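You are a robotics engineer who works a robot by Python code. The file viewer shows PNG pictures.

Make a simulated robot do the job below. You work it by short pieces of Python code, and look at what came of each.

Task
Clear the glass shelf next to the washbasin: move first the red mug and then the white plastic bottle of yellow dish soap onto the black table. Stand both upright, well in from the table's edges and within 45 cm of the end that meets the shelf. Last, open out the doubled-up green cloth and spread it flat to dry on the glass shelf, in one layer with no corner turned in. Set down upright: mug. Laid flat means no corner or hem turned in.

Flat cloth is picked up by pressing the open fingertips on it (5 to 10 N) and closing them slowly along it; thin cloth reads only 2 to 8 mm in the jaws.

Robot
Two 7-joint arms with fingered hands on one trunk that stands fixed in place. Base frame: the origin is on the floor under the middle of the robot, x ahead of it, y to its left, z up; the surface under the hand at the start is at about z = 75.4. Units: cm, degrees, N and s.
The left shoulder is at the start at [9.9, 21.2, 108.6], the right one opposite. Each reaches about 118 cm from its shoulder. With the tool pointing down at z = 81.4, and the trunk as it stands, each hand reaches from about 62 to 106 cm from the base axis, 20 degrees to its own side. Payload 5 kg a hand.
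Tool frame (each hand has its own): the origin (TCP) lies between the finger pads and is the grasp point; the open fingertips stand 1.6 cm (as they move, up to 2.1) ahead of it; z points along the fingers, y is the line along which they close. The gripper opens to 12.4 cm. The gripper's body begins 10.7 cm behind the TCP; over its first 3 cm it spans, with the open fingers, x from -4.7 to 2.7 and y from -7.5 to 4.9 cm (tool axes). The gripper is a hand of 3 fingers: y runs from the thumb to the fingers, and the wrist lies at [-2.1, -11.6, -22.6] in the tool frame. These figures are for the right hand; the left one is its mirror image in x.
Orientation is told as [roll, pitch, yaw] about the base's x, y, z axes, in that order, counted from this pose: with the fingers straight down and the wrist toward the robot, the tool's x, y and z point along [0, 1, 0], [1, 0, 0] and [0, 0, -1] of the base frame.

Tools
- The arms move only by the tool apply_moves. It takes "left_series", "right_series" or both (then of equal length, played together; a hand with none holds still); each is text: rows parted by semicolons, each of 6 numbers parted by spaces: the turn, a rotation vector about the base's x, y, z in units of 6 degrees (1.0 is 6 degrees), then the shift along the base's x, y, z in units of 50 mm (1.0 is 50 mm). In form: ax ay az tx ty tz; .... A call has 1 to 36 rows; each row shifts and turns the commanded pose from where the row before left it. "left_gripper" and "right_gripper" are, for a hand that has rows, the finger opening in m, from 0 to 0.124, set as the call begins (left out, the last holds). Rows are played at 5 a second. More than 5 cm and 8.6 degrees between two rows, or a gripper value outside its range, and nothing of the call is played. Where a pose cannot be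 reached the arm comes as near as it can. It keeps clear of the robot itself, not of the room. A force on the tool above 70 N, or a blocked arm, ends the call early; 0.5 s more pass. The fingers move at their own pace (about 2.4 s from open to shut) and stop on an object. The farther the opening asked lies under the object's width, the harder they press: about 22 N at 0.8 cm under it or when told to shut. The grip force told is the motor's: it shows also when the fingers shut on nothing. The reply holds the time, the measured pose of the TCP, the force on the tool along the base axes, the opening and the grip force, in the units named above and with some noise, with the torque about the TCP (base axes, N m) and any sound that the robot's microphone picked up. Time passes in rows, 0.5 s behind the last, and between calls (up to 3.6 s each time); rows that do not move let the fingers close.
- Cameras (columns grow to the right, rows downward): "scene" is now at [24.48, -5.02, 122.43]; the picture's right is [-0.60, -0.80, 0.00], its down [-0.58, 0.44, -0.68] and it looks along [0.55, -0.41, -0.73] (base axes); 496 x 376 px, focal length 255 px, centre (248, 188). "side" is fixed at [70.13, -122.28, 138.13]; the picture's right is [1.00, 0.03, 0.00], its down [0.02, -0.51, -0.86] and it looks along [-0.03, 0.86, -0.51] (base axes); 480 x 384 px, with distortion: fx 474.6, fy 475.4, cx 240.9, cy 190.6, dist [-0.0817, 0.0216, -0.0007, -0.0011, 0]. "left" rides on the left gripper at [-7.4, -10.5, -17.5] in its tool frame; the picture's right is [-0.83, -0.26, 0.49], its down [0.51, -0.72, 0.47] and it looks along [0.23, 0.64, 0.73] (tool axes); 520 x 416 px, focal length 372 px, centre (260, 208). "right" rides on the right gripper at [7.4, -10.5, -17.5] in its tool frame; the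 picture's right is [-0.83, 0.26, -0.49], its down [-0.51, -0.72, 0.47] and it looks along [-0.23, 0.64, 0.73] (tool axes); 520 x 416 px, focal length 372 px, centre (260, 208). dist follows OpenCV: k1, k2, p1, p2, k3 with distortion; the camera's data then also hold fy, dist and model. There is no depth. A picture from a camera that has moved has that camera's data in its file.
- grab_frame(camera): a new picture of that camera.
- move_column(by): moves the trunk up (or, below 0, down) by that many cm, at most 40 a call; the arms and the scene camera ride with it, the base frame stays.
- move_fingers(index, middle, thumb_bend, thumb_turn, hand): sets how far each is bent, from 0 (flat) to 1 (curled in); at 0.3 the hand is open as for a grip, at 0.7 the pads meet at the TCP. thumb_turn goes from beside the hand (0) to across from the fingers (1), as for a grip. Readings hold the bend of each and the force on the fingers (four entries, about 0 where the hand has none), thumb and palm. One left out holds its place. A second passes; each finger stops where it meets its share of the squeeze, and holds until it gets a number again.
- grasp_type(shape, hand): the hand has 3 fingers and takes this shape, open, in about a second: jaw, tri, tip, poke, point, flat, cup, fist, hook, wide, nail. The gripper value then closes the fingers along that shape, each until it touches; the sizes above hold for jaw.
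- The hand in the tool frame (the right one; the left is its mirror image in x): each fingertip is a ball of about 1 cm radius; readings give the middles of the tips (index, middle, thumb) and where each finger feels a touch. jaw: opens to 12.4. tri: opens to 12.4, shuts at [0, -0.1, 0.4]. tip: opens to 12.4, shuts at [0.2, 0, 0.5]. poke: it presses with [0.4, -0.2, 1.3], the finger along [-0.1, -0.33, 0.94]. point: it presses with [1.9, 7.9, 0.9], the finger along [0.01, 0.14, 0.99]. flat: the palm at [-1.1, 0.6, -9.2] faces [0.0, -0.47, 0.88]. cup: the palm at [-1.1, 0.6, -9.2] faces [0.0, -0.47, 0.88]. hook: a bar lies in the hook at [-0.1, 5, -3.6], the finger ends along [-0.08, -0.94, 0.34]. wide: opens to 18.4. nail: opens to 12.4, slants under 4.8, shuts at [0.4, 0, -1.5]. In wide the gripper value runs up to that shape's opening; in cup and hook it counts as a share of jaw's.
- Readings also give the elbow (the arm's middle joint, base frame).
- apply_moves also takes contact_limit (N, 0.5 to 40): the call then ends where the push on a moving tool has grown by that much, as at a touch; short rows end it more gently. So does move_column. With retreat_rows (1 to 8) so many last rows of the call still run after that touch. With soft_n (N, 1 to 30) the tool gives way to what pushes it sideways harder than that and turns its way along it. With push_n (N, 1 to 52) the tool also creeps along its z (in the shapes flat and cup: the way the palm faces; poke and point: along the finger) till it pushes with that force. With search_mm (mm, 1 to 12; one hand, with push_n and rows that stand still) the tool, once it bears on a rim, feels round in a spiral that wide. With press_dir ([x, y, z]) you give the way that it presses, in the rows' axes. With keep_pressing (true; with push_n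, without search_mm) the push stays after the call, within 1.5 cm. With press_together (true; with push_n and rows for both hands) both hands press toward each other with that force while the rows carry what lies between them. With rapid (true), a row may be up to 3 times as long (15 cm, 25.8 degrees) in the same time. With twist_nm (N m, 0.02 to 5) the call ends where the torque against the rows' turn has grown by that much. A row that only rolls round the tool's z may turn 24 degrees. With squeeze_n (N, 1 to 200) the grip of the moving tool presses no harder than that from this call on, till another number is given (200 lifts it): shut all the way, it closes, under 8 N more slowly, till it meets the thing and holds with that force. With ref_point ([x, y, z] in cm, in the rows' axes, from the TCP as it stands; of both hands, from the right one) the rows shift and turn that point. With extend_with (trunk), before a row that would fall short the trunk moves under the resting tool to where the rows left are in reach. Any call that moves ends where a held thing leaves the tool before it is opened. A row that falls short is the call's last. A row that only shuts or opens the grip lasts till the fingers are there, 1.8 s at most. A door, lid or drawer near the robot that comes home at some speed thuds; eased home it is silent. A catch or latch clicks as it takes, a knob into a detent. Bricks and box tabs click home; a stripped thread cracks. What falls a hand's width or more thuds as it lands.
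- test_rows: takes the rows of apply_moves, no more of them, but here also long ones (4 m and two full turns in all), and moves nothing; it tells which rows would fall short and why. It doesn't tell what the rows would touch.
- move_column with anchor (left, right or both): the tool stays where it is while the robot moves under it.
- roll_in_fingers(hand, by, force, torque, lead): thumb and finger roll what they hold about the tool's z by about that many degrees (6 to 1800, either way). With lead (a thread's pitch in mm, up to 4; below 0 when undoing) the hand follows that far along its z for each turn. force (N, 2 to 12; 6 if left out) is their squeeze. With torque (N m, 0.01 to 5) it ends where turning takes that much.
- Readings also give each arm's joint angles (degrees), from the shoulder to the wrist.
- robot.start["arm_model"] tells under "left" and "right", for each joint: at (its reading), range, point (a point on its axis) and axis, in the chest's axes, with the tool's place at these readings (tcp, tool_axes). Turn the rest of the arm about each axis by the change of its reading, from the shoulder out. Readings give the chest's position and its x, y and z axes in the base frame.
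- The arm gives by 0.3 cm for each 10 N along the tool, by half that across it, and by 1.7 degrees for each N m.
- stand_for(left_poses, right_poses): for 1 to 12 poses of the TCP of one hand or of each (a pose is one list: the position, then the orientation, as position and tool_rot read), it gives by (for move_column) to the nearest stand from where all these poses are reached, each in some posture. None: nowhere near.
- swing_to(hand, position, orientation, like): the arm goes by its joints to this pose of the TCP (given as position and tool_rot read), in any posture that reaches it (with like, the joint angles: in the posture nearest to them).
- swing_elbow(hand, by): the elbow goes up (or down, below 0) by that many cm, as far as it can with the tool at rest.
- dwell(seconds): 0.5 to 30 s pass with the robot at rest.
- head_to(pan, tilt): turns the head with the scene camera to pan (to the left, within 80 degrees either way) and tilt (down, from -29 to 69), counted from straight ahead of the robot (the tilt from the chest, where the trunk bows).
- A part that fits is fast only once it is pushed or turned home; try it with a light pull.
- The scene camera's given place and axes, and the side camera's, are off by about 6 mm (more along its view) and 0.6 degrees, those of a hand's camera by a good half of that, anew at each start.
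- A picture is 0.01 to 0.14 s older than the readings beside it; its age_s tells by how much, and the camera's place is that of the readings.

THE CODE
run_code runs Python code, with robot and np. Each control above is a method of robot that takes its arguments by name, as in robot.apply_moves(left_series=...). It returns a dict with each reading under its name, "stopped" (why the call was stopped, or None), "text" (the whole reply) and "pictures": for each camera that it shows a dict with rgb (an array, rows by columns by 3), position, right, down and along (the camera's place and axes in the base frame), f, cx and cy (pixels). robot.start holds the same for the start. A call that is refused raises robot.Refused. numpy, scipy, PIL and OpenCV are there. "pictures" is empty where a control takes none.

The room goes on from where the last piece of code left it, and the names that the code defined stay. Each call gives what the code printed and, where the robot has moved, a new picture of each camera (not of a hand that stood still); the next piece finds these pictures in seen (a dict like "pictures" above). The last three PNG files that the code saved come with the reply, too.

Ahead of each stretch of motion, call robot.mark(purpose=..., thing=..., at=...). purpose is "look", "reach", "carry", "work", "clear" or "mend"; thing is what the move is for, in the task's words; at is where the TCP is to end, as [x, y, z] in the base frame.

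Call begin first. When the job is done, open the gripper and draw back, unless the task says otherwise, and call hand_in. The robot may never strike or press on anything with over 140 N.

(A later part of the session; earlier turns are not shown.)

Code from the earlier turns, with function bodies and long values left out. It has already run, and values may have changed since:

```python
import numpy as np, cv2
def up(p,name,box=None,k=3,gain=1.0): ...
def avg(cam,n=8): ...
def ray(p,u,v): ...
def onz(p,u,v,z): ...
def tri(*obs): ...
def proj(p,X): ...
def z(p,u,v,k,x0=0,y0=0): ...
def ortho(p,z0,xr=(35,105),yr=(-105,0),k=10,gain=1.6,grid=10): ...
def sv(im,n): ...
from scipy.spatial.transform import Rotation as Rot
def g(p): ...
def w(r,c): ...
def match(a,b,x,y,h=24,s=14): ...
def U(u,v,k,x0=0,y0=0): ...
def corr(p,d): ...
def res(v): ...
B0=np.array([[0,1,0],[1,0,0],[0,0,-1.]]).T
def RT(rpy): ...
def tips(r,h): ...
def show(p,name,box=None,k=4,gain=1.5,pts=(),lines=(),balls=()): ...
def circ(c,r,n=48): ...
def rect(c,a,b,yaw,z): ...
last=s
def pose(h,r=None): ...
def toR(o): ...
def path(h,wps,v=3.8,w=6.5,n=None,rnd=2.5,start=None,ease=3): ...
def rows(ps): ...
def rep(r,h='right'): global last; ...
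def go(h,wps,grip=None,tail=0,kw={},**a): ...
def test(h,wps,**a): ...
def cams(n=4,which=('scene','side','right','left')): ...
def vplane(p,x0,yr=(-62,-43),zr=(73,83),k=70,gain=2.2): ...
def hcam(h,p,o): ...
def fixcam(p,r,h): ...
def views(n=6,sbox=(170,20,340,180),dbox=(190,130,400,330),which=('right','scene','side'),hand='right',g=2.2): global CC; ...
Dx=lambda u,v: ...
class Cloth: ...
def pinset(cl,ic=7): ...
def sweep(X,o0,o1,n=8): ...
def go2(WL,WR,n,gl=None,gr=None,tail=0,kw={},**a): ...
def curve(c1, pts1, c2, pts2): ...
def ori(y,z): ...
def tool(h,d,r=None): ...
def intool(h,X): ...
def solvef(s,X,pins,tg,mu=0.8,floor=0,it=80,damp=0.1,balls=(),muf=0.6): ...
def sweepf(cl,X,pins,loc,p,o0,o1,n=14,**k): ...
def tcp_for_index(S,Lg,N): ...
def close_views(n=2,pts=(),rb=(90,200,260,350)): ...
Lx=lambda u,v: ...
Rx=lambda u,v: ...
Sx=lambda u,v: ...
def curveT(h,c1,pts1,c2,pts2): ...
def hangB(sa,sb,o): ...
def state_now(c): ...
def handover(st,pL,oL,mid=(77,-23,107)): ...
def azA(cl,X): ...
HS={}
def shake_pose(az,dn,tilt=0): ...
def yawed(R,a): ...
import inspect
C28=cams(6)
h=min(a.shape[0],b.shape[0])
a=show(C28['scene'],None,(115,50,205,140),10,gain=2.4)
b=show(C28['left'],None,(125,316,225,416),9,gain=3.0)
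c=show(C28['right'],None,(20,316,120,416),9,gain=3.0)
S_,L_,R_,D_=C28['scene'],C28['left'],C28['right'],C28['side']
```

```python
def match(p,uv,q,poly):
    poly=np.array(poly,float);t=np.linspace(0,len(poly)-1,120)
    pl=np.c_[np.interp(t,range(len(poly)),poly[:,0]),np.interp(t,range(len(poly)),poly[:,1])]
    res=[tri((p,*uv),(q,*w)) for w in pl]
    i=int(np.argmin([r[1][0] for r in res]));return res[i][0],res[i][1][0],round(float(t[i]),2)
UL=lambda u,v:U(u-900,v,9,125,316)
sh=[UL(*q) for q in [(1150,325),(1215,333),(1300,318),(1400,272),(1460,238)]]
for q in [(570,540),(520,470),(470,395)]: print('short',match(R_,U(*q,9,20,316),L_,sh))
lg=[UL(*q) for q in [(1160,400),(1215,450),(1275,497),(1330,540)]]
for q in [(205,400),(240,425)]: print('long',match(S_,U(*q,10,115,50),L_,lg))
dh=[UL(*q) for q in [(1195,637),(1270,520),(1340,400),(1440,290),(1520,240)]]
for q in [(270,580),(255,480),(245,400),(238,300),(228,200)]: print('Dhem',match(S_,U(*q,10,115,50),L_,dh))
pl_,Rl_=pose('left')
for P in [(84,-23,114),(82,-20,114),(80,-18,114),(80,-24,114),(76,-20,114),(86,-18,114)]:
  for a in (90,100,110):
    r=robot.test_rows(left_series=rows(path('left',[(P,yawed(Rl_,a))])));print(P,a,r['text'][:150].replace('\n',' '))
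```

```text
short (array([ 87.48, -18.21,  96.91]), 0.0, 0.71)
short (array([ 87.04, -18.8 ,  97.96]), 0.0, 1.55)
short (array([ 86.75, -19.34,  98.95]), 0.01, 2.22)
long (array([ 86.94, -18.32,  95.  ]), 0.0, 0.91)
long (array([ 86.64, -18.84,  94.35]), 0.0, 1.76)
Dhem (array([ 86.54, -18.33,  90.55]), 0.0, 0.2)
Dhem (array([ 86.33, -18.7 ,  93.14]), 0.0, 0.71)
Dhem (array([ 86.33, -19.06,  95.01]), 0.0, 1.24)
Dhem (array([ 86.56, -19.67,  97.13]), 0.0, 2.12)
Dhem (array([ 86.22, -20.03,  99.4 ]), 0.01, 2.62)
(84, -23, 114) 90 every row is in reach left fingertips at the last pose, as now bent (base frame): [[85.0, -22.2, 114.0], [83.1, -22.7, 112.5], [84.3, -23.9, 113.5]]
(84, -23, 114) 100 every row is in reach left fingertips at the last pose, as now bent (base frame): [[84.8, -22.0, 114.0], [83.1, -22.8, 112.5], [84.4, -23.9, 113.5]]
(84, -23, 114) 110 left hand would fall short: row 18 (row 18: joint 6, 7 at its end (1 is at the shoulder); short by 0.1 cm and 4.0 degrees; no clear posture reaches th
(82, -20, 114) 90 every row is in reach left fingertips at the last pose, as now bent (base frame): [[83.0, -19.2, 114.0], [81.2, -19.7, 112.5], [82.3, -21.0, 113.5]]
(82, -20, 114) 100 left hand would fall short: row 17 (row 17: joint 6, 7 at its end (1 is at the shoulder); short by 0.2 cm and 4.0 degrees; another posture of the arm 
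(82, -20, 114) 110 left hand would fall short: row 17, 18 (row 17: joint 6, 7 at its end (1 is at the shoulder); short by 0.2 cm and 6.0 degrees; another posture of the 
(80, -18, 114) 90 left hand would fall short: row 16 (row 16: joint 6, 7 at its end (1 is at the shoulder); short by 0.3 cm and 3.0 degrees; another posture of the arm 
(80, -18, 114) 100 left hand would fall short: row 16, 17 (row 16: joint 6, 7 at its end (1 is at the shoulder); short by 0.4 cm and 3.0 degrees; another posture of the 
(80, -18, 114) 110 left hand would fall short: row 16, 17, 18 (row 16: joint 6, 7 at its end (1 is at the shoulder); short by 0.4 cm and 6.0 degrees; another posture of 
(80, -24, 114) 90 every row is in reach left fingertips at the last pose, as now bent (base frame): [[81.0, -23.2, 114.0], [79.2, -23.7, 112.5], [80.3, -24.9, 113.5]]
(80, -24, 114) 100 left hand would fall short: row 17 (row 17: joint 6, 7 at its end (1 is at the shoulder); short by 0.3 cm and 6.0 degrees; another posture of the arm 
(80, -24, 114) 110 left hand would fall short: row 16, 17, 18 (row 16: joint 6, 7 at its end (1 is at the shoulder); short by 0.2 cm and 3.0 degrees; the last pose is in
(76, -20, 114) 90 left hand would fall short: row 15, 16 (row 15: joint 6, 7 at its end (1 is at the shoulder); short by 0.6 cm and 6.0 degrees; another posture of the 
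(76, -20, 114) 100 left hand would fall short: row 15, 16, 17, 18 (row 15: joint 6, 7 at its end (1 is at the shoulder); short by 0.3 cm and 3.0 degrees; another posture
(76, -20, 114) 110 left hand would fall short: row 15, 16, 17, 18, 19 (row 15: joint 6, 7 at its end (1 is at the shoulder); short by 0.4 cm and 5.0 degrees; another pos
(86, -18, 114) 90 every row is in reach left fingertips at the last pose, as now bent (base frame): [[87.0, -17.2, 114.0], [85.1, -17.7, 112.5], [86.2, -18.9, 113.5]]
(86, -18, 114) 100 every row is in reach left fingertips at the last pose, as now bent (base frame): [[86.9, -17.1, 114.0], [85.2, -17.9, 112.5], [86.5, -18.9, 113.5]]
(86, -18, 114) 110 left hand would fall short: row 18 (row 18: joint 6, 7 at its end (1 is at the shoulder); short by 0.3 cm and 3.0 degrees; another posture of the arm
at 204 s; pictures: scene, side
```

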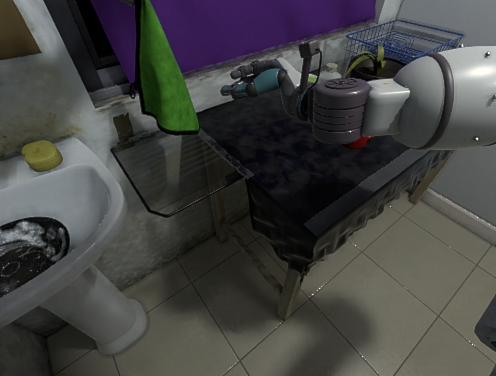

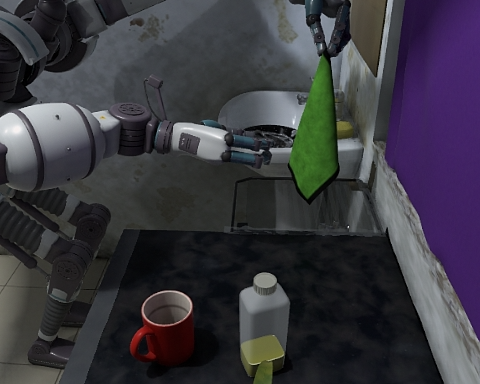

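```python
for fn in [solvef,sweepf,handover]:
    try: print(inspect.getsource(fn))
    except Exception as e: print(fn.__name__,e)
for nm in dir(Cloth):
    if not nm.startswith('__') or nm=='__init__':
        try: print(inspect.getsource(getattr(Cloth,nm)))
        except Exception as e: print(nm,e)
print(type(HS), HS.keys() if hasattr(HS,'keys') else len(HS))
import os;print(os.cpu_count())
for m in ('numba','torch','jax','mujoco','cffi','ctypes'):
    try: __import__(m);print(m,'ok')
    except Exception as e: print(m,'no')
```

```text
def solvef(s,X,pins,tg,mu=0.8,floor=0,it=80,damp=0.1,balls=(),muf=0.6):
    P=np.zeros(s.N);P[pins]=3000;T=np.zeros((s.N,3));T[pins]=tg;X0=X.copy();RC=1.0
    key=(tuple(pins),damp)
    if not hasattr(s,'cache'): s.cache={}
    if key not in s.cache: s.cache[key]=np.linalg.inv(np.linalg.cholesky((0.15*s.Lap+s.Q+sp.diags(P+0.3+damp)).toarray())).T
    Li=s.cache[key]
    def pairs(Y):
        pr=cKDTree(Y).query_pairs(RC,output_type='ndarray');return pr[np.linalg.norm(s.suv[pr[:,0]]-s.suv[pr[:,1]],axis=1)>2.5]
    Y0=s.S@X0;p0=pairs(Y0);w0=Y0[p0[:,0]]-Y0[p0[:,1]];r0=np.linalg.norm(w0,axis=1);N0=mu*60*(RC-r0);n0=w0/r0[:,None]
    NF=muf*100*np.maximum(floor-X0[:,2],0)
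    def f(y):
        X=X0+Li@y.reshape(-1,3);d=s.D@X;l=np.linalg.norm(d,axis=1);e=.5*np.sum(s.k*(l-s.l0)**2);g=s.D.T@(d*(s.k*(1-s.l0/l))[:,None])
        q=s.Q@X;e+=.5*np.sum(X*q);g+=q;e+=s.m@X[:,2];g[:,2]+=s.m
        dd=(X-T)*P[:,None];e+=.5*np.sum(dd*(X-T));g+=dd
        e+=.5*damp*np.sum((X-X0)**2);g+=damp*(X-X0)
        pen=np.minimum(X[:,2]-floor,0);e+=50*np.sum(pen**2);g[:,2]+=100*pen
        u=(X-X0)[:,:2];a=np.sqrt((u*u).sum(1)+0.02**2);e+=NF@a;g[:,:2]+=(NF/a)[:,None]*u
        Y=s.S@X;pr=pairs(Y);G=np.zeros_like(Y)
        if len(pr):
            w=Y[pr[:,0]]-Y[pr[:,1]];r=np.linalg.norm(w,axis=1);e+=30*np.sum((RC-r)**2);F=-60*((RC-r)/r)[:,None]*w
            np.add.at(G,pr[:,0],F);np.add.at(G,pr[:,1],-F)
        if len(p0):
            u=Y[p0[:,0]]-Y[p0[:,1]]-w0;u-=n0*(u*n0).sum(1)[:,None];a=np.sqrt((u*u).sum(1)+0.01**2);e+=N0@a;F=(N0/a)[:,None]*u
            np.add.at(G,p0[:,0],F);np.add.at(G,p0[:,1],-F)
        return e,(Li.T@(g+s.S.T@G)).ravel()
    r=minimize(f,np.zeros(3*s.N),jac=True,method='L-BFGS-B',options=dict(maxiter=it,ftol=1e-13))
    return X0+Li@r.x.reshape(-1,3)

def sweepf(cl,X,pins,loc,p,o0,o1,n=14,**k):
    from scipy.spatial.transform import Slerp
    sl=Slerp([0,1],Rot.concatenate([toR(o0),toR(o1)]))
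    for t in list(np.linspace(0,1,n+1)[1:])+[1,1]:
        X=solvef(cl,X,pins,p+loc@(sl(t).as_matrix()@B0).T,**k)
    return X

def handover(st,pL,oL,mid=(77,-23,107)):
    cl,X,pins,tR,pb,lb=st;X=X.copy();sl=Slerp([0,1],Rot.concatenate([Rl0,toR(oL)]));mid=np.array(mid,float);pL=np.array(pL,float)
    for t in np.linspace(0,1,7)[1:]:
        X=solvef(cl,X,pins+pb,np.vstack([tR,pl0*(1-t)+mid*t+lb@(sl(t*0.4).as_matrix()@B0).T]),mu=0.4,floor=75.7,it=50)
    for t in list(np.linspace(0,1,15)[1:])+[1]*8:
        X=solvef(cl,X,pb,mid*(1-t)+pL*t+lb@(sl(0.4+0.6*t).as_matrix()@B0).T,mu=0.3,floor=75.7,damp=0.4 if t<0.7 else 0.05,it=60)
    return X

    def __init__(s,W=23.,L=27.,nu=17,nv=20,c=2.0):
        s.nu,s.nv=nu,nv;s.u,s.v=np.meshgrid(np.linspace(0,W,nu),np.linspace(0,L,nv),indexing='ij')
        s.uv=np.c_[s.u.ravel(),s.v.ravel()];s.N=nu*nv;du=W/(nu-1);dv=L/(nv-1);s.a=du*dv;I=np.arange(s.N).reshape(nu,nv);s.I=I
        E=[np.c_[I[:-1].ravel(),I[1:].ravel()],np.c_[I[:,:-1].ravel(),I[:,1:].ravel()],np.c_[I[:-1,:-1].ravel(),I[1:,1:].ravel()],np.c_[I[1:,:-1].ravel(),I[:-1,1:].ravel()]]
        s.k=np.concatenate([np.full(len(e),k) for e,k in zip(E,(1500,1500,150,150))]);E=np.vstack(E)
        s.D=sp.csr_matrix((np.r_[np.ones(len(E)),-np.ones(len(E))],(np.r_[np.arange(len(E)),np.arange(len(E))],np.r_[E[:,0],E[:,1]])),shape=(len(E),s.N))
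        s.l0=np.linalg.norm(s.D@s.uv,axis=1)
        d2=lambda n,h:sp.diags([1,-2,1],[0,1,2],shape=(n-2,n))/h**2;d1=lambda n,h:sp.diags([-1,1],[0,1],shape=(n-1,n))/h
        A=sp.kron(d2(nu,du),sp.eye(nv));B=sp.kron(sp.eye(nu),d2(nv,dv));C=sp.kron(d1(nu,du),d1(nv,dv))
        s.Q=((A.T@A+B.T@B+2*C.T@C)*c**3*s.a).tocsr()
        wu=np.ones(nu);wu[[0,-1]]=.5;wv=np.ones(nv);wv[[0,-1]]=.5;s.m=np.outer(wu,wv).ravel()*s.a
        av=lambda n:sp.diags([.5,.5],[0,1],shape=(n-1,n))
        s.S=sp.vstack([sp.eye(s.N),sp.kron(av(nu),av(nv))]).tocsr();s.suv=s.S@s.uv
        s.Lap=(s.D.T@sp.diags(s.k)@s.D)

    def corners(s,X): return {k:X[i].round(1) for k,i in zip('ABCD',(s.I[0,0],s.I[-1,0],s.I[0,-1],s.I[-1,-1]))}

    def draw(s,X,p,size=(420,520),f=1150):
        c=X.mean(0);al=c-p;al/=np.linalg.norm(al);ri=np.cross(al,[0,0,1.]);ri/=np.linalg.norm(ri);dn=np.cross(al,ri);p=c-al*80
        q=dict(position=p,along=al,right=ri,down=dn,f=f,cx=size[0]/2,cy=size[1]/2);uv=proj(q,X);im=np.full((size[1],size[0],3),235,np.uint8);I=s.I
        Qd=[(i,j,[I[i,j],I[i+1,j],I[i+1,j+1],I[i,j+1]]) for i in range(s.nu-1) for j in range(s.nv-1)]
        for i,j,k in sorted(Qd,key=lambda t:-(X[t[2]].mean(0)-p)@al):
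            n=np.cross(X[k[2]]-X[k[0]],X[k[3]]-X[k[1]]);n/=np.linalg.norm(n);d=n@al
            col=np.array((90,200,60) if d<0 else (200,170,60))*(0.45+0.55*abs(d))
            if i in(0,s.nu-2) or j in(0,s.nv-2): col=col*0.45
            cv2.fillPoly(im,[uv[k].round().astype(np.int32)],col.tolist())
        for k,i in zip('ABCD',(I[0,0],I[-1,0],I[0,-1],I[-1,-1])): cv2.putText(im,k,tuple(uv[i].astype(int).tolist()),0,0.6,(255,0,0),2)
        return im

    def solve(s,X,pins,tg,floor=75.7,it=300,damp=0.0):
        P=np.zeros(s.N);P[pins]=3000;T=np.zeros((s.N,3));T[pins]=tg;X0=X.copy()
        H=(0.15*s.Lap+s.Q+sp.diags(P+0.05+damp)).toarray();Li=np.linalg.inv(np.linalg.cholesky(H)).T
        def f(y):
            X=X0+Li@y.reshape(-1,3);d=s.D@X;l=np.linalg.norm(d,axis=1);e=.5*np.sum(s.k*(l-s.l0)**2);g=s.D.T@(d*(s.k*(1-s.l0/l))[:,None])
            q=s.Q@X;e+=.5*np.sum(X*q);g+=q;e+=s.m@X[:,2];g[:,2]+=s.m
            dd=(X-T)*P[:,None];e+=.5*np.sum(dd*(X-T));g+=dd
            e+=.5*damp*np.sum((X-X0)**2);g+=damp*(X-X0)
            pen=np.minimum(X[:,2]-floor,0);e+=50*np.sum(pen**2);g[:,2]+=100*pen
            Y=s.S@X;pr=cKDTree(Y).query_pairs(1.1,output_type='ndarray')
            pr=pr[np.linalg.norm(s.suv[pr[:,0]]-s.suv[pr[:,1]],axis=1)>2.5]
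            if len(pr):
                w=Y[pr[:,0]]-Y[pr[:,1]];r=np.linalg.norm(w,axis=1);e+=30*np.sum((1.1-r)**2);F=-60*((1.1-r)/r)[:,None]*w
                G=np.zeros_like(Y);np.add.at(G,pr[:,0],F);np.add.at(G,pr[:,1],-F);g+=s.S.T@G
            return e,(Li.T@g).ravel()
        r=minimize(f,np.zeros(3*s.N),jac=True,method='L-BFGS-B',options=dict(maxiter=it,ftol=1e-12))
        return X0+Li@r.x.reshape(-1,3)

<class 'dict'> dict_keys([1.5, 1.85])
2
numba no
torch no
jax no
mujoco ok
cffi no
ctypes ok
at 204 s; pictures: none, as the robot has not moved
```

```python
import time
t0=time.time()
for c in HS: 
    cl,X,pins,tR,pb,lb=HS[c];print(c,cl.nu,cl.nv,pb,cl.uv[pb].round(1),np.round(lb,2),cl.corners(X))
pl_,Rl_=pose('left')
def metrics(cl,X):
    I=cl.I;A=X[I[0,0]];pin=X[I[1,1]]
    hem=X[I[-1,3:]];t=np.linspace(0,len(hem)-1,200);H=np.array([np.interp(t,range(len(hem)),c) for c in hem.T]).T
    far=cl.S@X;far=far[cl.suv[:,0]>10]
    u=X[I[1,0]]-A;v=X[I[0,1]]-A;d=-(u+v)/np.linalg.norm(u+v)
    return dict(A=A.round(1),az=round(np.degrees(np.arctan2(d[1],d[0]))),el=round(np.degrees(np.arcsin(d[2]))),tipD=round(np.linalg.norm(H-A,axis=1).min(),1),pinD=round(np.linalg.norm(far-pin,axis=1).min(),1),D=X[I[-1,-1]].round(1),C=X[I[0,-1]].round(1))
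XS={}
for c in HS:
    XS[c]=handover(HS[c],pl_,Rl_);print(c,metrics(HS[c][0],XS[c]),time.time()-t0)
```

```text
1.5 17 20 [np.int64(320), np.int64(300), np.int64(321)] [[23.   0. ]
 [21.6  0. ]
 [23.   1.4]] [[ 0.9   0.   -0.5 ]
 [-0.54  0.   -0.5 ]
 [ 0.9   0.    0.92]] {'A': array([ 77.6, -24.8, 100.6]), 'B': array([ 75. , -27.5, 101.8]), 'C': array([ 76.9, -31.1,  78.4]), 'D': array([ 77.5, -35.1,  78.3])}
1.85 17 20 [np.int64(320), np.int64(300), np.int64(321)] [[23.   0. ]
 [21.6  0. ]
 [23.   1.4]] [[ 0.9   0.   -0.5 ]
 [-0.54  0.   -0.5 ]
 [ 0.9   0.    0.92]] {'A': array([ 76.4, -23.8, 101.4]), 'B': array([ 75. , -27.5, 101.8]), 'C': array([ 77.2, -29.8,  78.3]), 'D': array([ 77.6, -35.6,  78.4])}
1.5 {'A': array([ 77.9, -24.4,  94.4]), 'az': -125, 'el': -24, 'tipD': np.float64(6.3), 'pinD': np.float64(2.1), 'D': array([ 83. , -18.9,  88.2]), 'C': array([ 87.8, -25.5,  78.5])} 6.2862067222595215
1.85 {'A': array([ 76.2, -21.7,  94.8]), 'az': -151, 'el': -21, 'tipD': np.float64(4.6), 'pinD': np.float64(2.7), 'D': array([ 80.4, -18.5,  88.4]), 'C': array([ 88.4, -25.8,  78.5])} 12.695270299911499
at 204 s; pictures: none, as the robot has not moved
```

```python
t0=time.time()
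print('C',tri((S_,*U(835,825,10,115,50)),(D_,(1610-992+.5)/2-.5,(406+.5)/2-.5)))
def fit(W,L,c,dx,dz):
    cl=Cloth(W,L,17,20,c);I=cl.I
    pb=[I[-1,0],I[-2,0],I[-1,1],I[-2,1]];lb=np.c_[cl.uv[pb,0]-W+dx-0.4,np.zeros(4),cl.uv[pb,1]-dz+0.5]
    X=XS[1.5].copy();X[:,0]=2*84.1-X[:,0];tg=pl_+lb@(Rl_.as_matrix()@B0).T
    X=solvef(cl,X,pb,tg,mu=0,it=100)
    for k in range(1,7):
        w=k/6;X=solvef(cl,X,pb+[I[0,0],I[-1,-1]],np.vstack([tg,X[I[0,0]]*(1-w)+w*np.array([87.7,-18.1,96.2]),X[I[-1,-1]]*(1-w)+w*np.array([86.75,-18.2,89])]),mu=0,it=80)
    m0=metrics(cl,X)
    for k in range(8): X=solvef(cl,X,pb,tg,mu=0.3,it=80,damp=0.03)
    return cl,X,pb,lb
FT={}
for prm in [(22,27,1.5,1.3,1.0),(22,27,1.85,1.3,1.0),(22,27,1.2,1.3,1.0),(22,27,2.2,1.3,1.0)]:
    FT[prm]=fit(*prm);print(prm,metrics(*FT[prm][:2]),round(time.time()-t0))
```

```text
C (array([ 82.24, -30.13,  80.86]), [0.04, 0.04])
(22, 27, 1.5, 1.3, 1.0) {'A': array([ 90.4, -24.4,  95.4]), 'az': -53, 'el': -23, 'tipD': np.float64(6.3), 'pinD': np.float64(2.4), 'D': array([ 85.1, -18.8,  88.5]), 'C': array([ 80.6, -25.9,  79.4])} 5
(22, 27, 1.85, 1.3, 1.0) {'A': array([ 91.9, -21.1,  95.8]), 'az': -23, 'el': -19, 'tipD': np.float64(4.2), 'pinD': np.float64(2.4), 'D': array([ 88.1, -18.4,  88.8]), 'C': array([ 80. , -26.3,  79.4])} 9
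(22, 27, 1.2, 1.3, 1.0) {'A': array([ 88.5, -26.4,  95.1]), 'az': -78, 'el': -24, 'tipD': np.float64(6.9), 'pinD': np.float64(1.2), 'D': array([ 83.7, -19.7,  88.3]), 'C': array([ 80.8, -25.4,  79.3])} 14
(22, 27, 2.2, 1.3, 1.0) {'A': array([ 91.7, -19.5,  96.1]), 'az': -8, 'el': -17, 'tipD': np.float64(2.3), 'pinD': np.float64(1.5), 'D': array([ 90.9, -18.7,  89.3]), 'C': array([ 79.6, -26.4,  79.5])} 19
at 204 s; pictures: none, as the robot has not moved
```

```python
t0=time.time()
def fit(W,L,c,dx,dz,ty,tx=0,rot=0,mu=0.3):
    cl=Cloth(W,L,17,20,c);I=cl.I
    pb=[I[-1,0],I[-2,0],I[-1,1],I[-2,1]];lb=np.c_[cl.uv[pb,0]-W+dx,np.zeros(4),cl.uv[pb,1]-dz]
    lb=Rot.from_euler('yzx',[rot,ty,tx],degrees=True).apply(lb)+[-0.4,0,0.5]
    X=FT[(22,27,2.2,1.3,1.0)][1].copy();tg=pl_+lb@(Rl_.as_matrix()@B0).T
    X=solvef(cl,X,pb,tg,mu=0,it=100)
    for k in range(1,4):
        w=k/3;X=solvef(cl,X,pb+[I[0,0],I[-1,-1]],np.vstack([tg,X[I[0,0]]*(1-w)+w*np.array([87.7,-18.1,96.2]),X[I[-1,-1]]*(1-w)+w*np.array([86.75,-18.2,89])]),mu=0,it=80)
    for k in range(7): X=solvef(cl,X,pb,tg,mu=mu,it=80,damp=0.03)
    return cl,X,pb,lb
for prm in [(22,27,2.2,1.3,1.0,28),(22,27,2.2,1.3,1.0,-28),(22,27,2.5,1.3,1.0,0),(22,27,2.2,1.3,1.0,0,0,-25),(22,27,2.2,1.3,1.0,0,0,25),(22,27,2.2,1.3,1.0,0,25,0),(22,27,2.2,1.3,1.0,0,-25,0),(22,27,2.0,1.3,1.0,-28,0,0,1.0)]:
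    FT[prm]=fit(*prm);print(prm,metrics(*FT[prm][:2]),round(time.time()-t0))
```

```text
(22, 27, 2.2, 1.3, 1.0, 28) {'A': array([ 92.6, -21.5,  96.1]), 'az': -23, 'el': -17, 'tipD': np.float64(2.3), 'pinD': np.float64(1.7), 'D': array([ 92.1, -20.8,  89.3]), 'C': array([ 79. , -25.1,  79.5])} 3
(22, 27, 2.2, 1.3, 1.0, -28) {'A': array([ 91.9, -19.2,  96. ]), 'az': -6, 'el': -17, 'tipD': np.float64(3.0), 'pinD': np.float64(1.5), 'D': array([ 89.9, -18. ,  89.2]), 'C': array([ 79.9, -26.7,  79.5])} 7
(22, 27, 2.5, 1.3, 1.0, 0) {'A': array([ 91. , -17. ,  96.4]), 'az': 9, 'el': -15, 'tipD': np.float64(4.4), 'pinD': np.float64(4.6), 'D': array([ 92.8, -19.7,  89.6]), 'C': array([ 79.5, -26.6,  79.5])} 10
(22, 27, 2.2, 1.3, 1.0, 0, 0, -25) {'A': array([ 90.4, -18.1,  95.6]), 'az': 7, 'el': -19, 'tipD': np.float64(1.9), 'pinD': np.float64(1.5), 'D': array([ 89.7, -17.5,  89.6]), 'C': array([ 80.6, -28.1,  79.5])} 14
(22, 27, 2.2, 1.3, 1.0, 0, 0, 25) {'A': array([ 91.3, -18.9,  96.4]), 'az': -4, 'el': -16, 'tipD': np.float64(2.7), 'pinD': np.float64(1.4), 'D': array([ 89.6, -17.4,  89. ]), 'C': array([ 79.7, -26.5,  79.5])} 17
(22, 27, 2.2, 1.3, 1.0, 0, 25, 0) {'A': array([ 92.9, -23.9,  95.8]), 'az': -36, 'el': -18, 'tipD': np.float64(2.7), 'pinD': np.float64(1.3), 'D': array([ 92.1, -22. ,  89.3]), 'C': array([ 78.9, -24.3,  79.5])} 20
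(22, 27, 2.2, 1.3, 1.0, 0, -25, 0) {'A': array([ 89.7, -17. ,  96. ]), 'az': 14, 'el': -17, 'tipD': np.float64(2.2), 'pinD': np.float64(1.8), 'D': array([ 89.1, -16.7,  89.4]), 'C': array([ 80.9, -27.9,  79.5])} 23
(22, 27, 2.0, 1.3, 1.0, -28, 0, 0, 1.0) {'A': array([ 91.4, -19.1,  95.8]), 'az': -4, 'el': -19, 'tipD': np.float64(2.0), 'pinD': np.float64(1.0), 'D': array([ 90.4, -17.7,  89.3]), 'C': array([ 80.1, -26.8,  79.5])} 26
at 204 s; pictures: none, as the robot has not moved
```

```python
t0=time.time()
prm=(22,27,2.2,1.3,1.0,0,-30,-30);FT[prm]=fit(*prm);cl,X,pb,lb=FT[prm];print(metrics(cl,X))
ims=[cl.draw(X,np.array([84,-21,200.])+[ -30,0,0],size=(330,420),f=1000)]
for mu in (0.3,0.0):
  Y=X.copy();o=last['left_tool_rot']
  for o1 in [(-20,0,0),(0,0,0),(20,0,0),(40,0,0),(60,0,0)]:
    Y=sweepf(cl,Y,pb,lb,pl_,o,o1,n=4,mu=mu,it=70,damp=0.03);o=o1;print(mu,o1,metrics(cl,Y),round(time.time()-t0))
    if mu: ims.append(cl.draw(Y,np.array([84,-21,200.])+[ -30,0,0],size=(330,420),f=1000))
sv(np.hstack(ims),'a.png')
```

```text
{'A': array([ 90. , -17.6,  95.6]), 'az': 13, 'el': -19, 'tipD': np.float64(2.0), 'pinD': np.float64(1.8), 'D': array([ 89.5, -17.3,  89.7]), 'C': array([ 81.1, -28.5,  79.6])}
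0.3 (-20, 0, 0) {'A': array([ 90.2, -17.4,  95.6]), 'az': 11, 'el': -18, 'tipD': np.float64(2.2), 'pinD': np.float64(1.9), 'D': array([ 89.8, -17.2,  89.3]), 'C': array([ 80.7, -27.8,  79.2])} 5
0.3 (0, 0, 0) {'A': array([ 89.7, -16.8,  95.7]), 'az': 12, 'el': -17, 'tipD': np.float64(2.1), 'pinD': np.float64(1.7), 'D': array([ 89.2, -16.4,  88.9]), 'C': array([ 80.8, -27.5,  79. ])} 7
0.3 (20, 0, 0) {'A': array([ 87.2, -15.4,  95.7]), 'az': 29, 'el': -17, 'tipD': np.float64(1.9), 'pinD': np.float64(1.5), 'D': array([ 86.3, -14.8,  88.7]), 'C': array([ 82.1, -28.1,  78.9])} 8
0.3 (40, 0, 0) {'A': array([ 82. , -14.8,  95.7]), 'az': 64, 'el': -17, 'tipD': np.float64(1.4), 'pinD': np.float64(1.7), 'D': array([ 81.2, -14. ,  89. ]), 'C': array([ 85.3, -27.9,  78.9])} 9
0.3 (60, 0, 0) {'A': array([ 77.5, -16.8,  95.7]), 'az': 99, 'el': -17, 'tipD': np.float64(2.3), 'pinD': np.float64(3.2), 'D': array([ 77.5, -15.1,  89.8]), 'C': array([ 87.8, -25.8,  79. ])} 11
0.0 (-20, 0, 0) {'A': array([ 90.2, -17.4,  95.6]), 'az': 10, 'el': -18, 'tipD': np.float64(2.2), 'pinD': np.float64(1.9), 'D': array([ 89.8, -17.2,  89.3]), 'C': array([ 80.7, -27.8,  79.2])} 12
0.0 (0, 0, 0) {'A': array([ 89.7, -16.9,  95.7]), 'az': 12, 'el': -17, 'tipD': np.float64(2.1), 'pinD': np.float64(1.7), 'D': array([ 89.2, -16.4,  88.9]), 'C': array([ 80.8, -27.5,  79. ])} 14
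0.0 (20, 0, 0) {'A': array([ 87.2, -15.4,  95.7]), 'az': 29, 'el': -17, 'tipD': np.float64(1.9), 'pinD': np.float64(1.5), 'D': array([ 86.3, -14.8,  88.7]), 'C': array([ 82.1, -28.1,  78.9])} 15
0.0 (40, 0, 0) {'A': array([ 82. , -14.8,  95.7]), 'az': 64, 'el': -17, 'tipD': np.float64(1.4), 'pinD': np.float64(1.7), 'D': array([ 81.1, -14.1,  89. ]), 'C': array([ 85.3, -27.9,  78.9])} 17
0.0 (60, 0, 0) {'A': array([ 77.5, -16.8,  95.7]), 'az': 99, 'el': -17, 'tipD': np.float64(2.3), 'pinD': np.float64(3.2), 'D': array([ 77.5, -15.1,  89.8]), 'C': array([ 87.8, -25.8,  79. ])} 18
at 204 s; pictures: a.png
```

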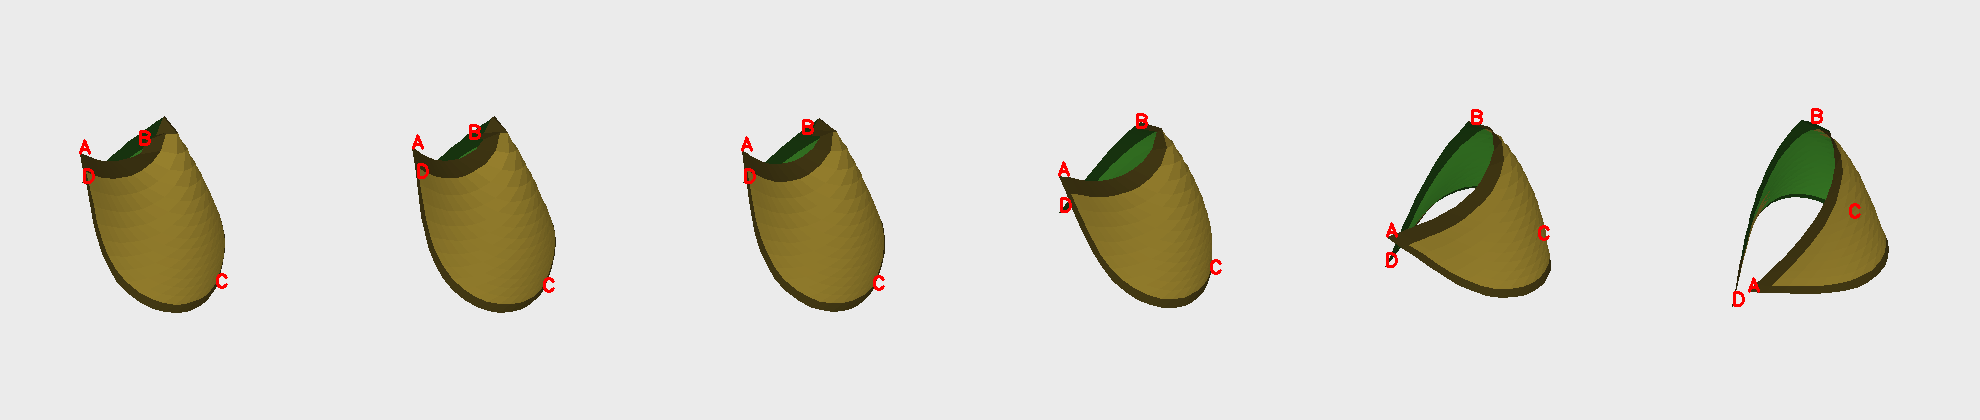

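```python
def overlay(cl,X,C,name='a.png'):
    I=cl.I;out=[]
    for k,box,z in (('scene',(100,0,230,150),4),('side',(270,40,370,215),3.43),('left',(110,266,330,416),4)):
        im=show(C[k],None,box,z,gain=2.4);T=lambda Y:((proj(C[k],Y)-box[:2]+0.5)*z-0.5).round().astype(np.int32)
        for idx,col in ((I[:,0],(255,0,0)),(I[-1,:],(0,255,255)),(I[0,:],(255,0,255)),(I[:,-1],(255,255,0))): cv2.polylines(im,[T(X[idx])],False,col,1)
        out.append(im[:598])
    sv(np.hstack(out),name)
overlay(cl,X,C28)
from scipy.interpolate import RegularGridInterpolator as RGI
def section(cl,X,r):
    g=RGI((cl.u[:,0],cl.v[0]),X.reshape(cl.nu,cl.nv,3));a=np.radians(np.linspace(0,90,13));return g(np.c_[cl.u.max()-r*np.cos(a),r*np.sin(a)])
print(section(cl,X,18).round(1))
```

```text
[[ 88.5 -18.3  99.2]
 [ 86.3 -18.8  98.3]
 [ 84.1 -19.3  97.7]
 [ 82.  -20.2  97.3]
 [ 80.5 -21.9  97.1]
 [ 80.  -24.1  96.8]
 [ 80.8 -26.2  96.7]
 [ 82.5 -27.6  96.6]
 [ 84.8 -27.8  96.7]
 [ 86.8 -26.8  96.8]
 [ 88.  -24.8  97.1]
 [ 88.5 -22.6  97.5]
 [ 88.7 -20.3  98.2]]
at 204 s; pictures: a.png
```

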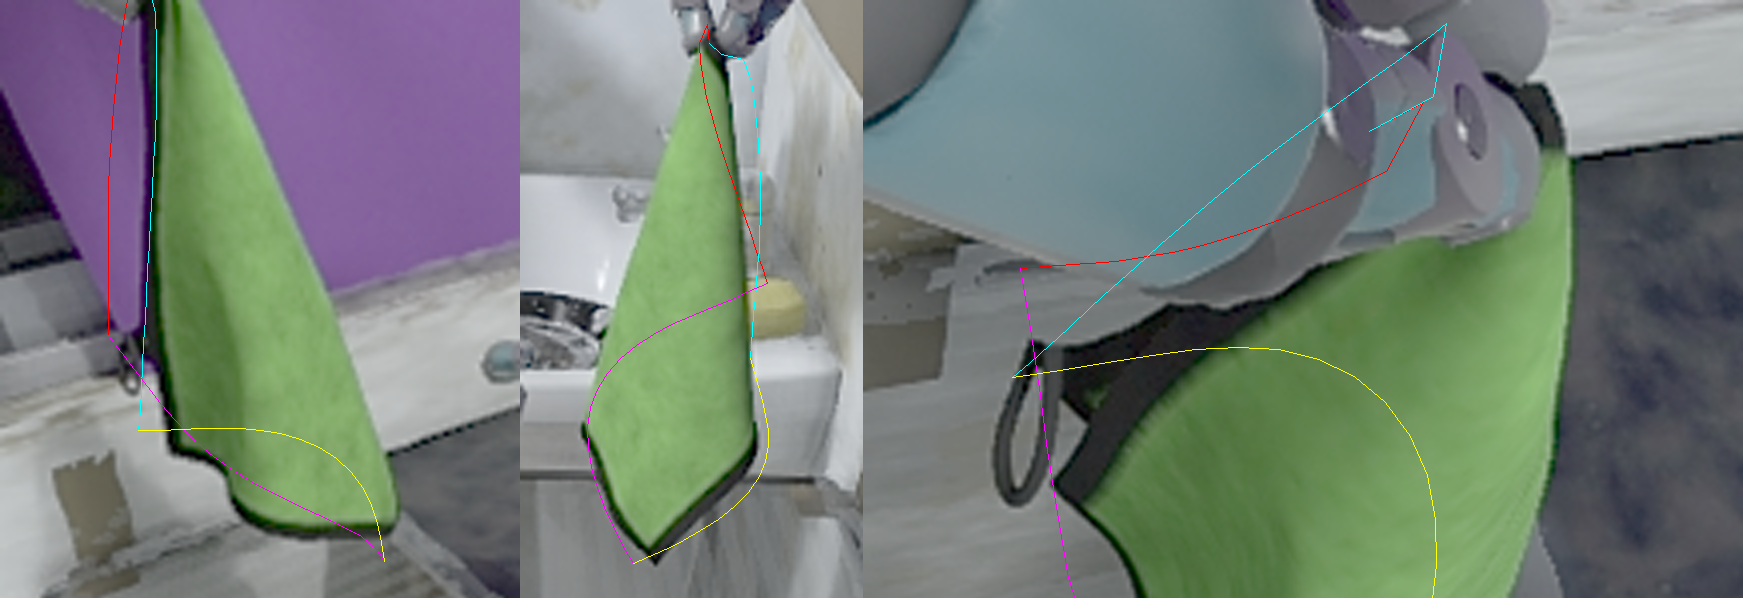

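```python
t0=time.time()
Xm=X.copy();n_=np.array([np.sin(np.radians(52)),-np.cos(np.radians(52)),0]);Xm=Xm-2*((Xm-pl_)@n_)[:,None]*n_
def fit2(W,L,c,dx,dz,ty,tx=0,rot=0,mu=0.3,np_=4):
    cl=Cloth(W,L,17,20,c);I=cl.I
    pb=[I[-1,0],I[-2,0],I[-1,1],I[-2,1]];lb=np.c_[cl.uv[pb,0]-W+dx,np.zeros(4),cl.uv[pb,1]-dz]
    lb=Rot.from_euler('yzx',[rot,ty,tx],degrees=True).apply(lb)+[-0.4,0,0.5]
    X=Xm.copy();tg=pl_+lb@(Rl_.as_matrix()@B0).T;x0=X[pb].copy();a0=X[[I[0,0],I[-1,-1]]].copy()
    for k in range(1,5):
        w=k/4;X=solvef(cl,X,pb+[I[0,0],I[-1,-1]],np.vstack([x0*(1-w)+w*tg,a0*(1-w)+w*np.array([[87.7,-18.1,96.2],[86.75,-18.2,89]])]),mu=0,it=80)
    for k in range(8): X=solvef(cl,X,pb,tg,mu=mu,it=80,damp=0.03)
    return cl,X,pb,lb
for prm in [(22,27,2.2,1.3,1.0,0),(22,27,1.8,1.3,1.0,0),(22,27,2.2,1.3,1.0,28),(22,27,2.2,1.3,1.0,-28),(22,27,2.2,1.3,1.0,0,0,-30),(22,27,2.2,1.3,1.0,0,0,30),(22,27,2.2,1.3,1.0,0,30,0),(22,27,2.2,1.3,1.0,0,-30,0)]:
    FT[prm]=fit2(*prm);print(prm,metrics(*FT[prm][:2]),round(time.time()-t0))
overlay(*FT[(22,27,2.2,1.3,1.0,0)][:2],C28)
```

```text
(22, 27, 2.2, 1.3, 1.0, 0) {'A': array([ 76.6, -19.2,  96.1]), 'az': -174, 'el': -17, 'tipD': np.float64(2.3), 'pinD': np.float64(1.7), 'D': array([ 77.4, -18.6,  89.3]), 'C': array([ 88.6, -26.6,  79.5])} 3
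(22, 27, 1.8, 1.3, 1.0, 0) {'A': array([ 76.6, -21.4,  95.8]), 'az': -155, 'el': -20, 'tipD': np.float64(4.9), 'pinD': np.float64(2.9), 'D': array([ 81.4, -18.3,  88.7]), 'C': array([ 88. , -26.4,  79.4])} 7
(22, 27, 2.2, 1.3, 1.0, 28) {'A': array([ 76.8, -18.7,  95.9]), 'az': -179, 'el': -18, 'tipD': np.float64(2.7), 'pinD': np.float64(1.3), 'D': array([ 78.6, -17.6,  89.2]), 'C': array([ 88.1, -27. ,  79.5])} 10
(22, 27, 2.2, 1.3, 1.0, -28) {'A': array([ 75.8, -21. ,  96.1]), 'az': -161, 'el': -17, 'tipD': np.float64(2.3), 'pinD': np.float64(1.8), 'D': array([ 76.3, -20.3,  89.3]), 'C': array([ 89.1, -25.4,  79.5])} 14
(22, 27, 2.2, 1.3, 1.0, 0, 0, -30) {'A': array([ 77.9, -18.2,  95.5]), 'az': 172, 'el': -19, 'tipD': np.float64(1.9), 'pinD': np.float64(1.5), 'D': array([ 78.6, -17.6,  89.7]), 'C': array([ 87.6, -28.2,  79.6])} 17
(22, 27, 2.2, 1.3, 1.0, 0, 0, 30) {'A': array([ 78.6, -17.1,  96.4]), 'az': 168, 'el': -16, 'tipD': np.float64(2.5), 'pinD': np.float64(1.3), 'D': array([ 80.5, -16.1,  89. ]), 'C': array([ 87.6, -27.6,  79.5])} 21
(22, 27, 2.2, 1.3, 1.0, 0, 30, 0) {'A': array([ 79.5, -16.3,  96. ]), 'az': 158, 'el': -17, 'tipD': np.float64(2.2), 'pinD': np.float64(1.9), 'D': array([ 80. , -16.2,  89.4]), 'C': array([ 86.7, -28.4,  79.5])} 24
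(22, 27, 2.2, 1.3, 1.0, 0, -30, 0) {'A': array([ 75.3, -24.4,  95.8]), 'az': -141, 'el': -18, 'tipD': np.float64(2.7), 'pinD': np.float64(1.3), 'D': array([ 76.1, -22.3,  89.2]), 'C': array([ 89.4, -24. ,  79.5])} 27
at 204 s; pictures: a.png
```

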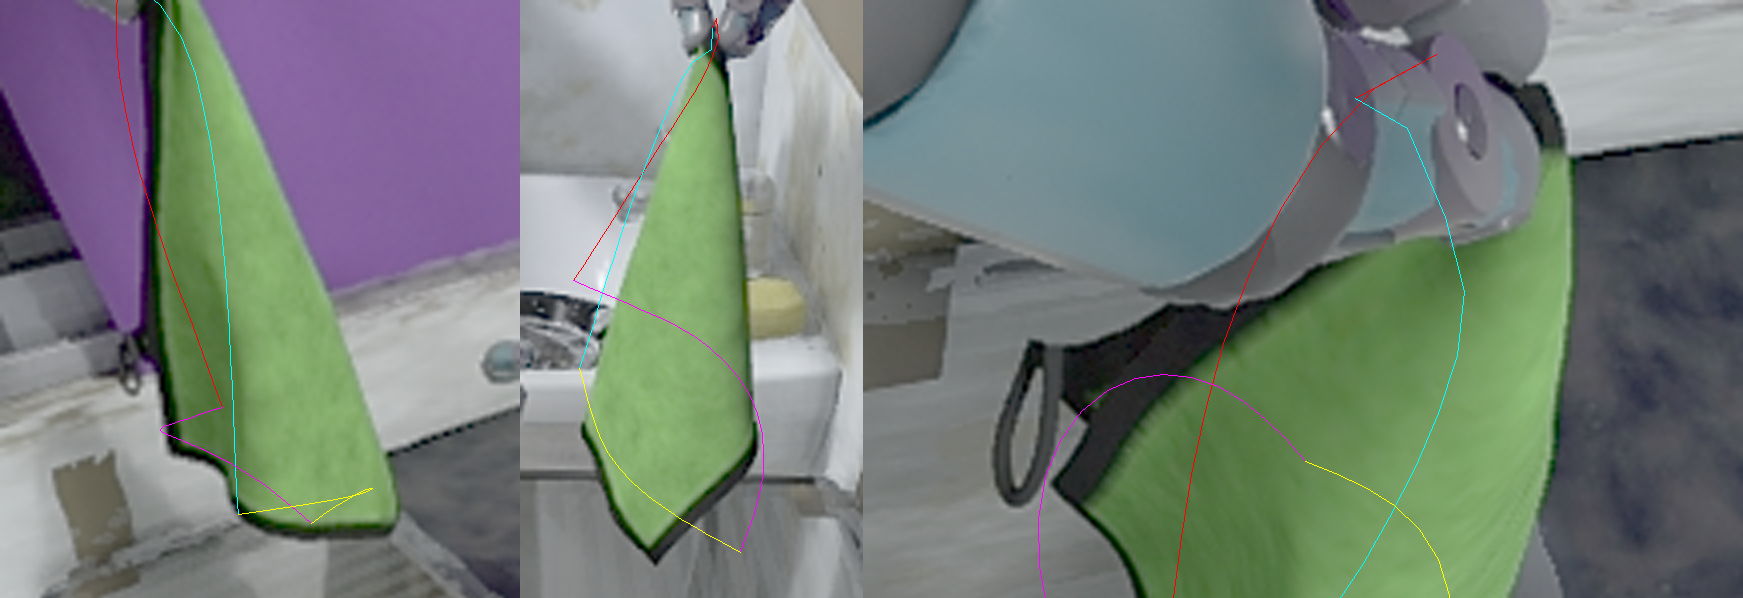

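```python
C28=cams(10,('left','side','scene','right'));tp=tips(last,'left')
a=show(C28['left'],None,(220,240,320,340),9,gain=3.4,balls=tp)
b=show(C28['side'],None,(295,30,355,90),15,gain=2.6,balls=tp)
sv(np.hstack([a,b]),'a.png')
sv(show(C28['left'],None,(120,300,300,416),10,gain=3.6),'b.png')
```

```text
at 204 s; pictures: a.png, b.png
```

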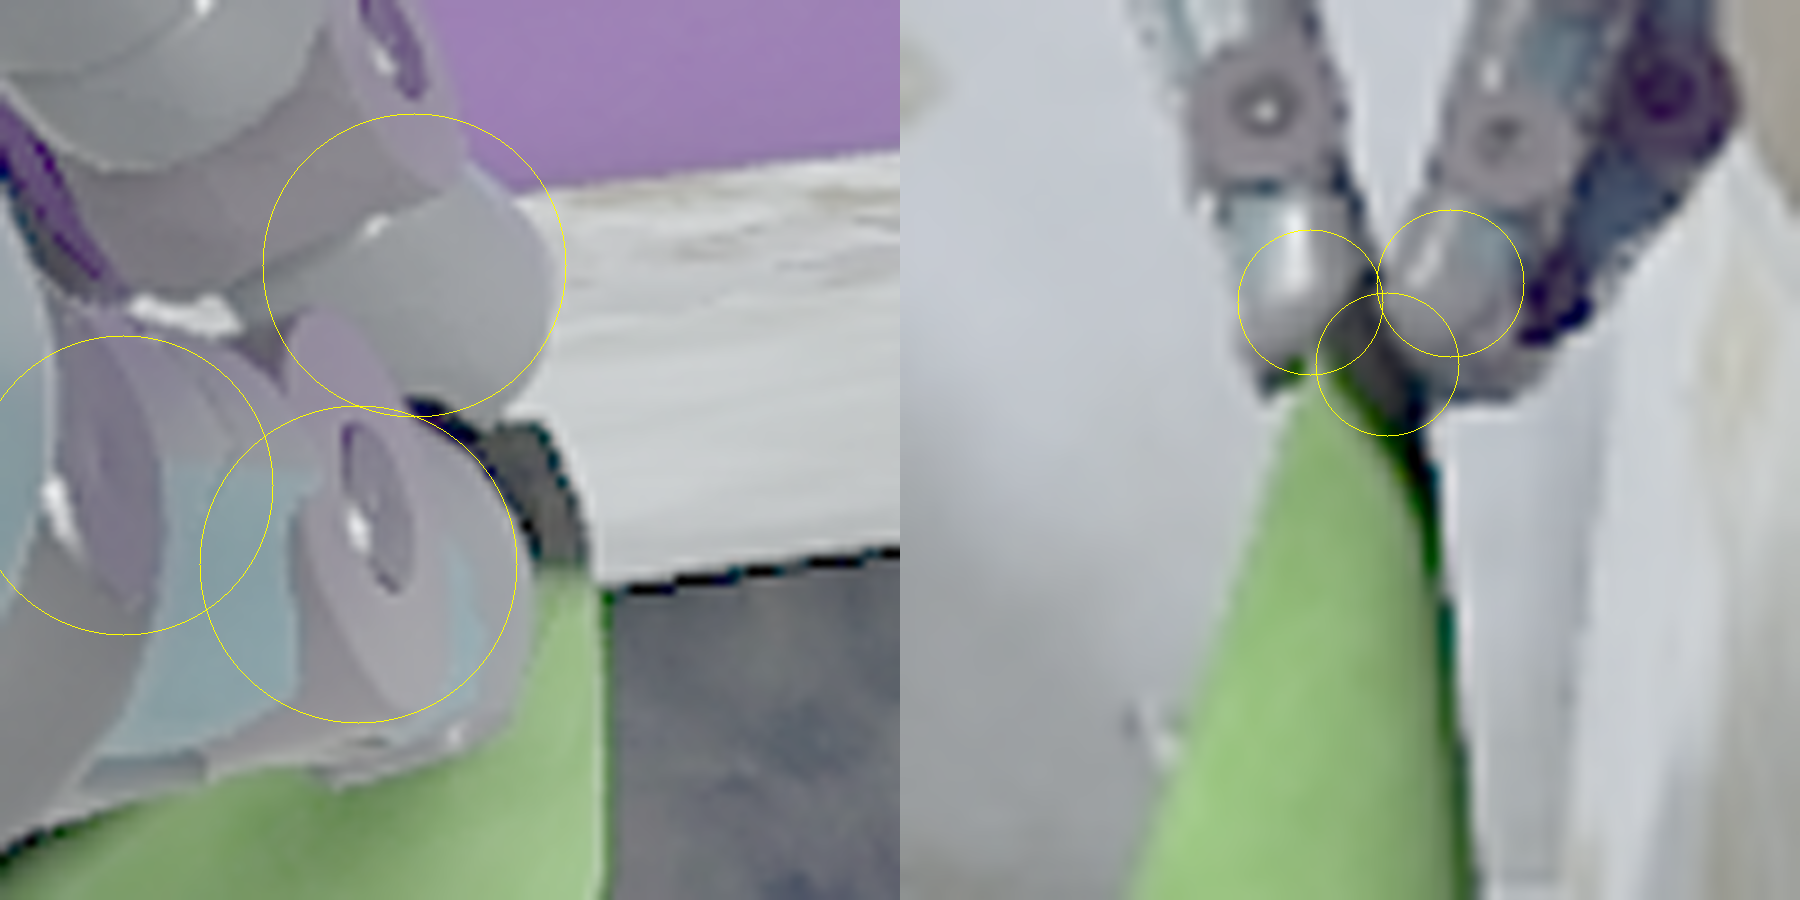

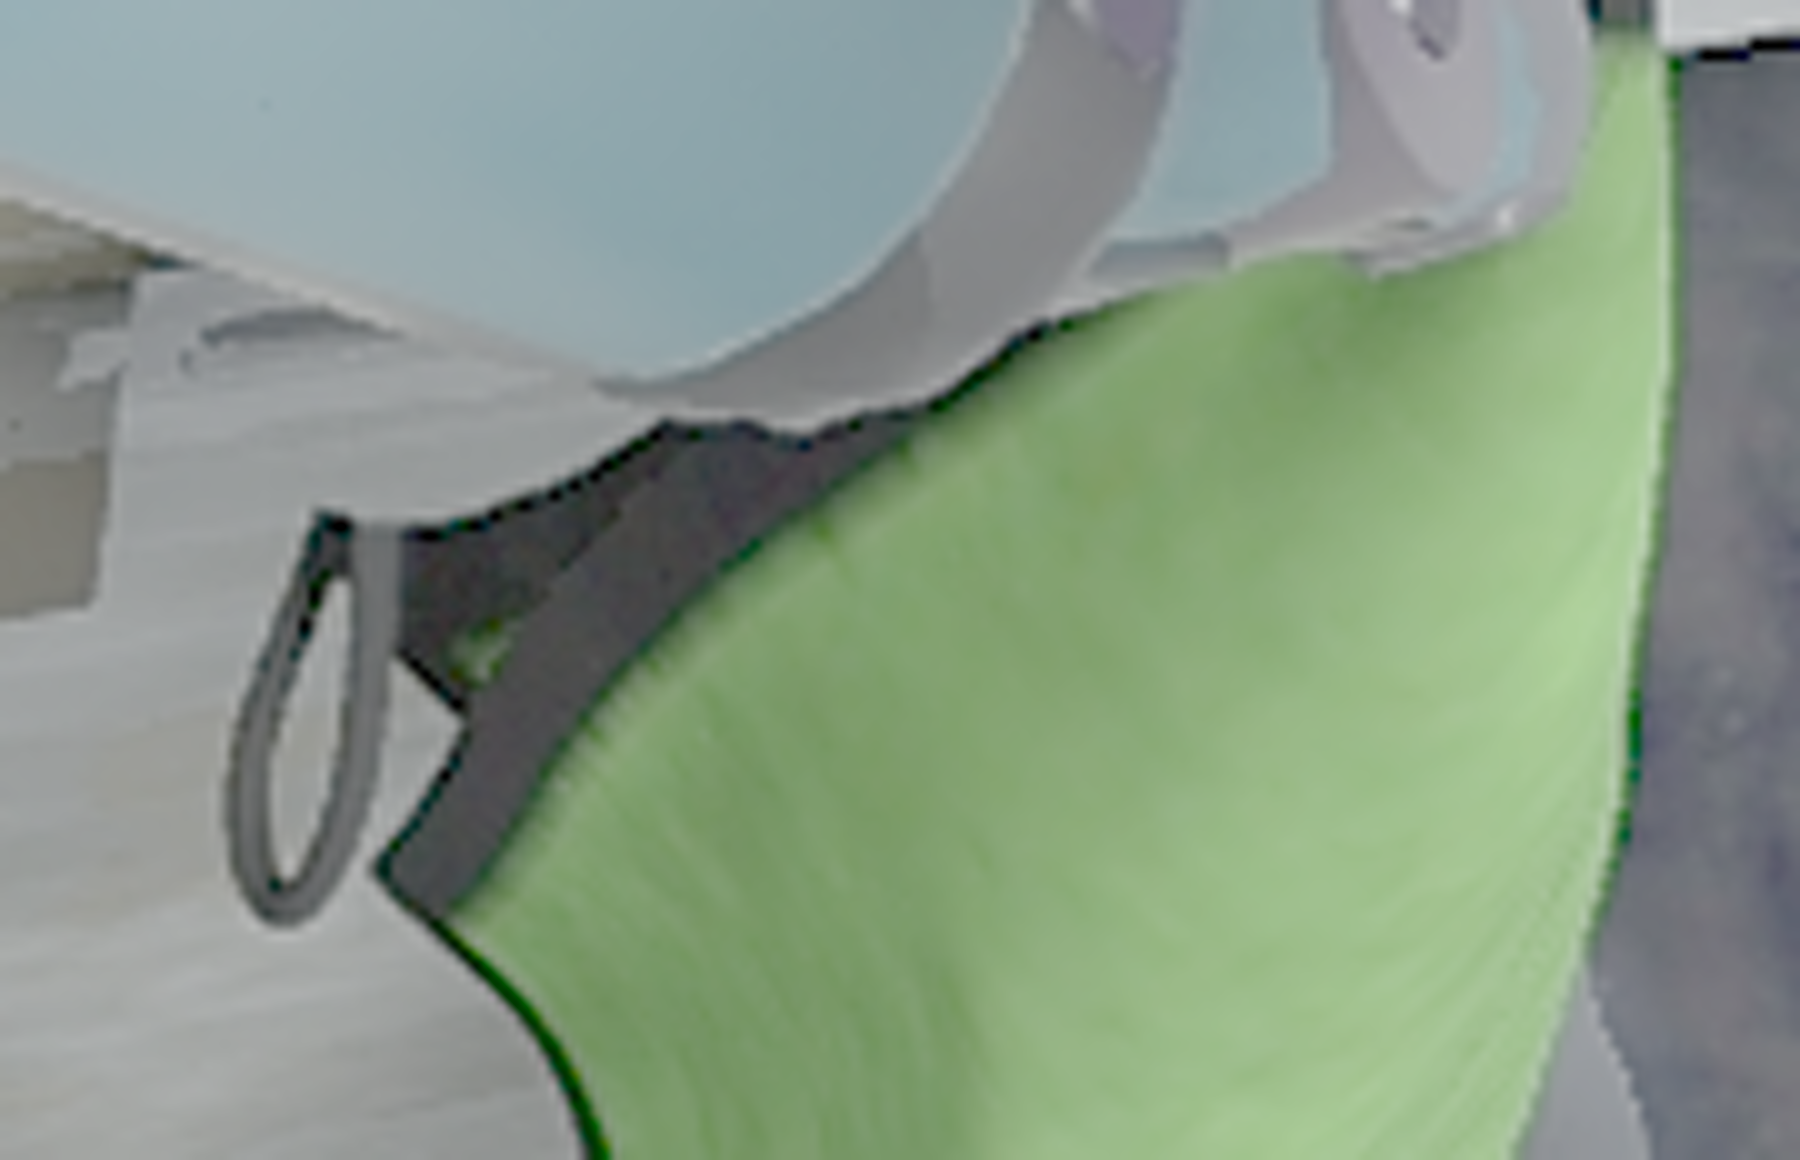

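```python
def T1(h,wps,start=None):
    r=robot.test_rows(**{h+'_series':rows(path(h,wps,v=8,w=12))});t=r['text']
    return 'ok' if t.startswith('every') else t[:230].replace('\n',' ')
for P in [(80,-18,112),(76,-18,112)]:
  for o in [(0,0,-90),(0,0,-120),(20,0,-90),(20,0,-120),(-20,0,-120),(40,0,-70)]:
    print(P,o,T1('left',[(P,o)]))
for az in (75,90,105,120,135,150):
  for dn in (25,45):
    print(az,dn,T1('right',[((84,-24,95),shake_pose(az,dn))]))
```

```text
(80, -18, 112) (0, 0, -90) ok
(80, -18, 112) (0, 0, -120) ok
(80, -18, 112) (20, 0, -90) ok
(80, -18, 112) (20, 0, -120) ok
(80, -18, 112) (-20, 0, -120) left hand would fall short: row 12, 13, 14 (row 12: the arm is stretched; short by 0.4 cm and 8.0 degrees; no clear posture reaches the last pose from here; it does with the tool turned by [-15.0, -26.0, 0.0] degrees about the bas
(80, -18, 112) (40, 0, -70) ok
(76, -18, 112) (0, 0, -90) ok
(76, -18, 112) (0, 0, -120) ok
(76, -18, 112) (20, 0, -90) ok
(76, -18, 112) (20, 0, -120) ok
(76, -18, 112) (-20, 0, -120) ok
(76, -18, 112) (40, 0, -70) ok
75 25 ok
75 45 ok
90 25 ok
90 45 ok
105 25 ok
105 45 ok
120 25 ok
120 45 ok
135 25 ok
135 45 ok
150 25 ok
150 45 ok
at 204 s; pictures: scene, side
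```

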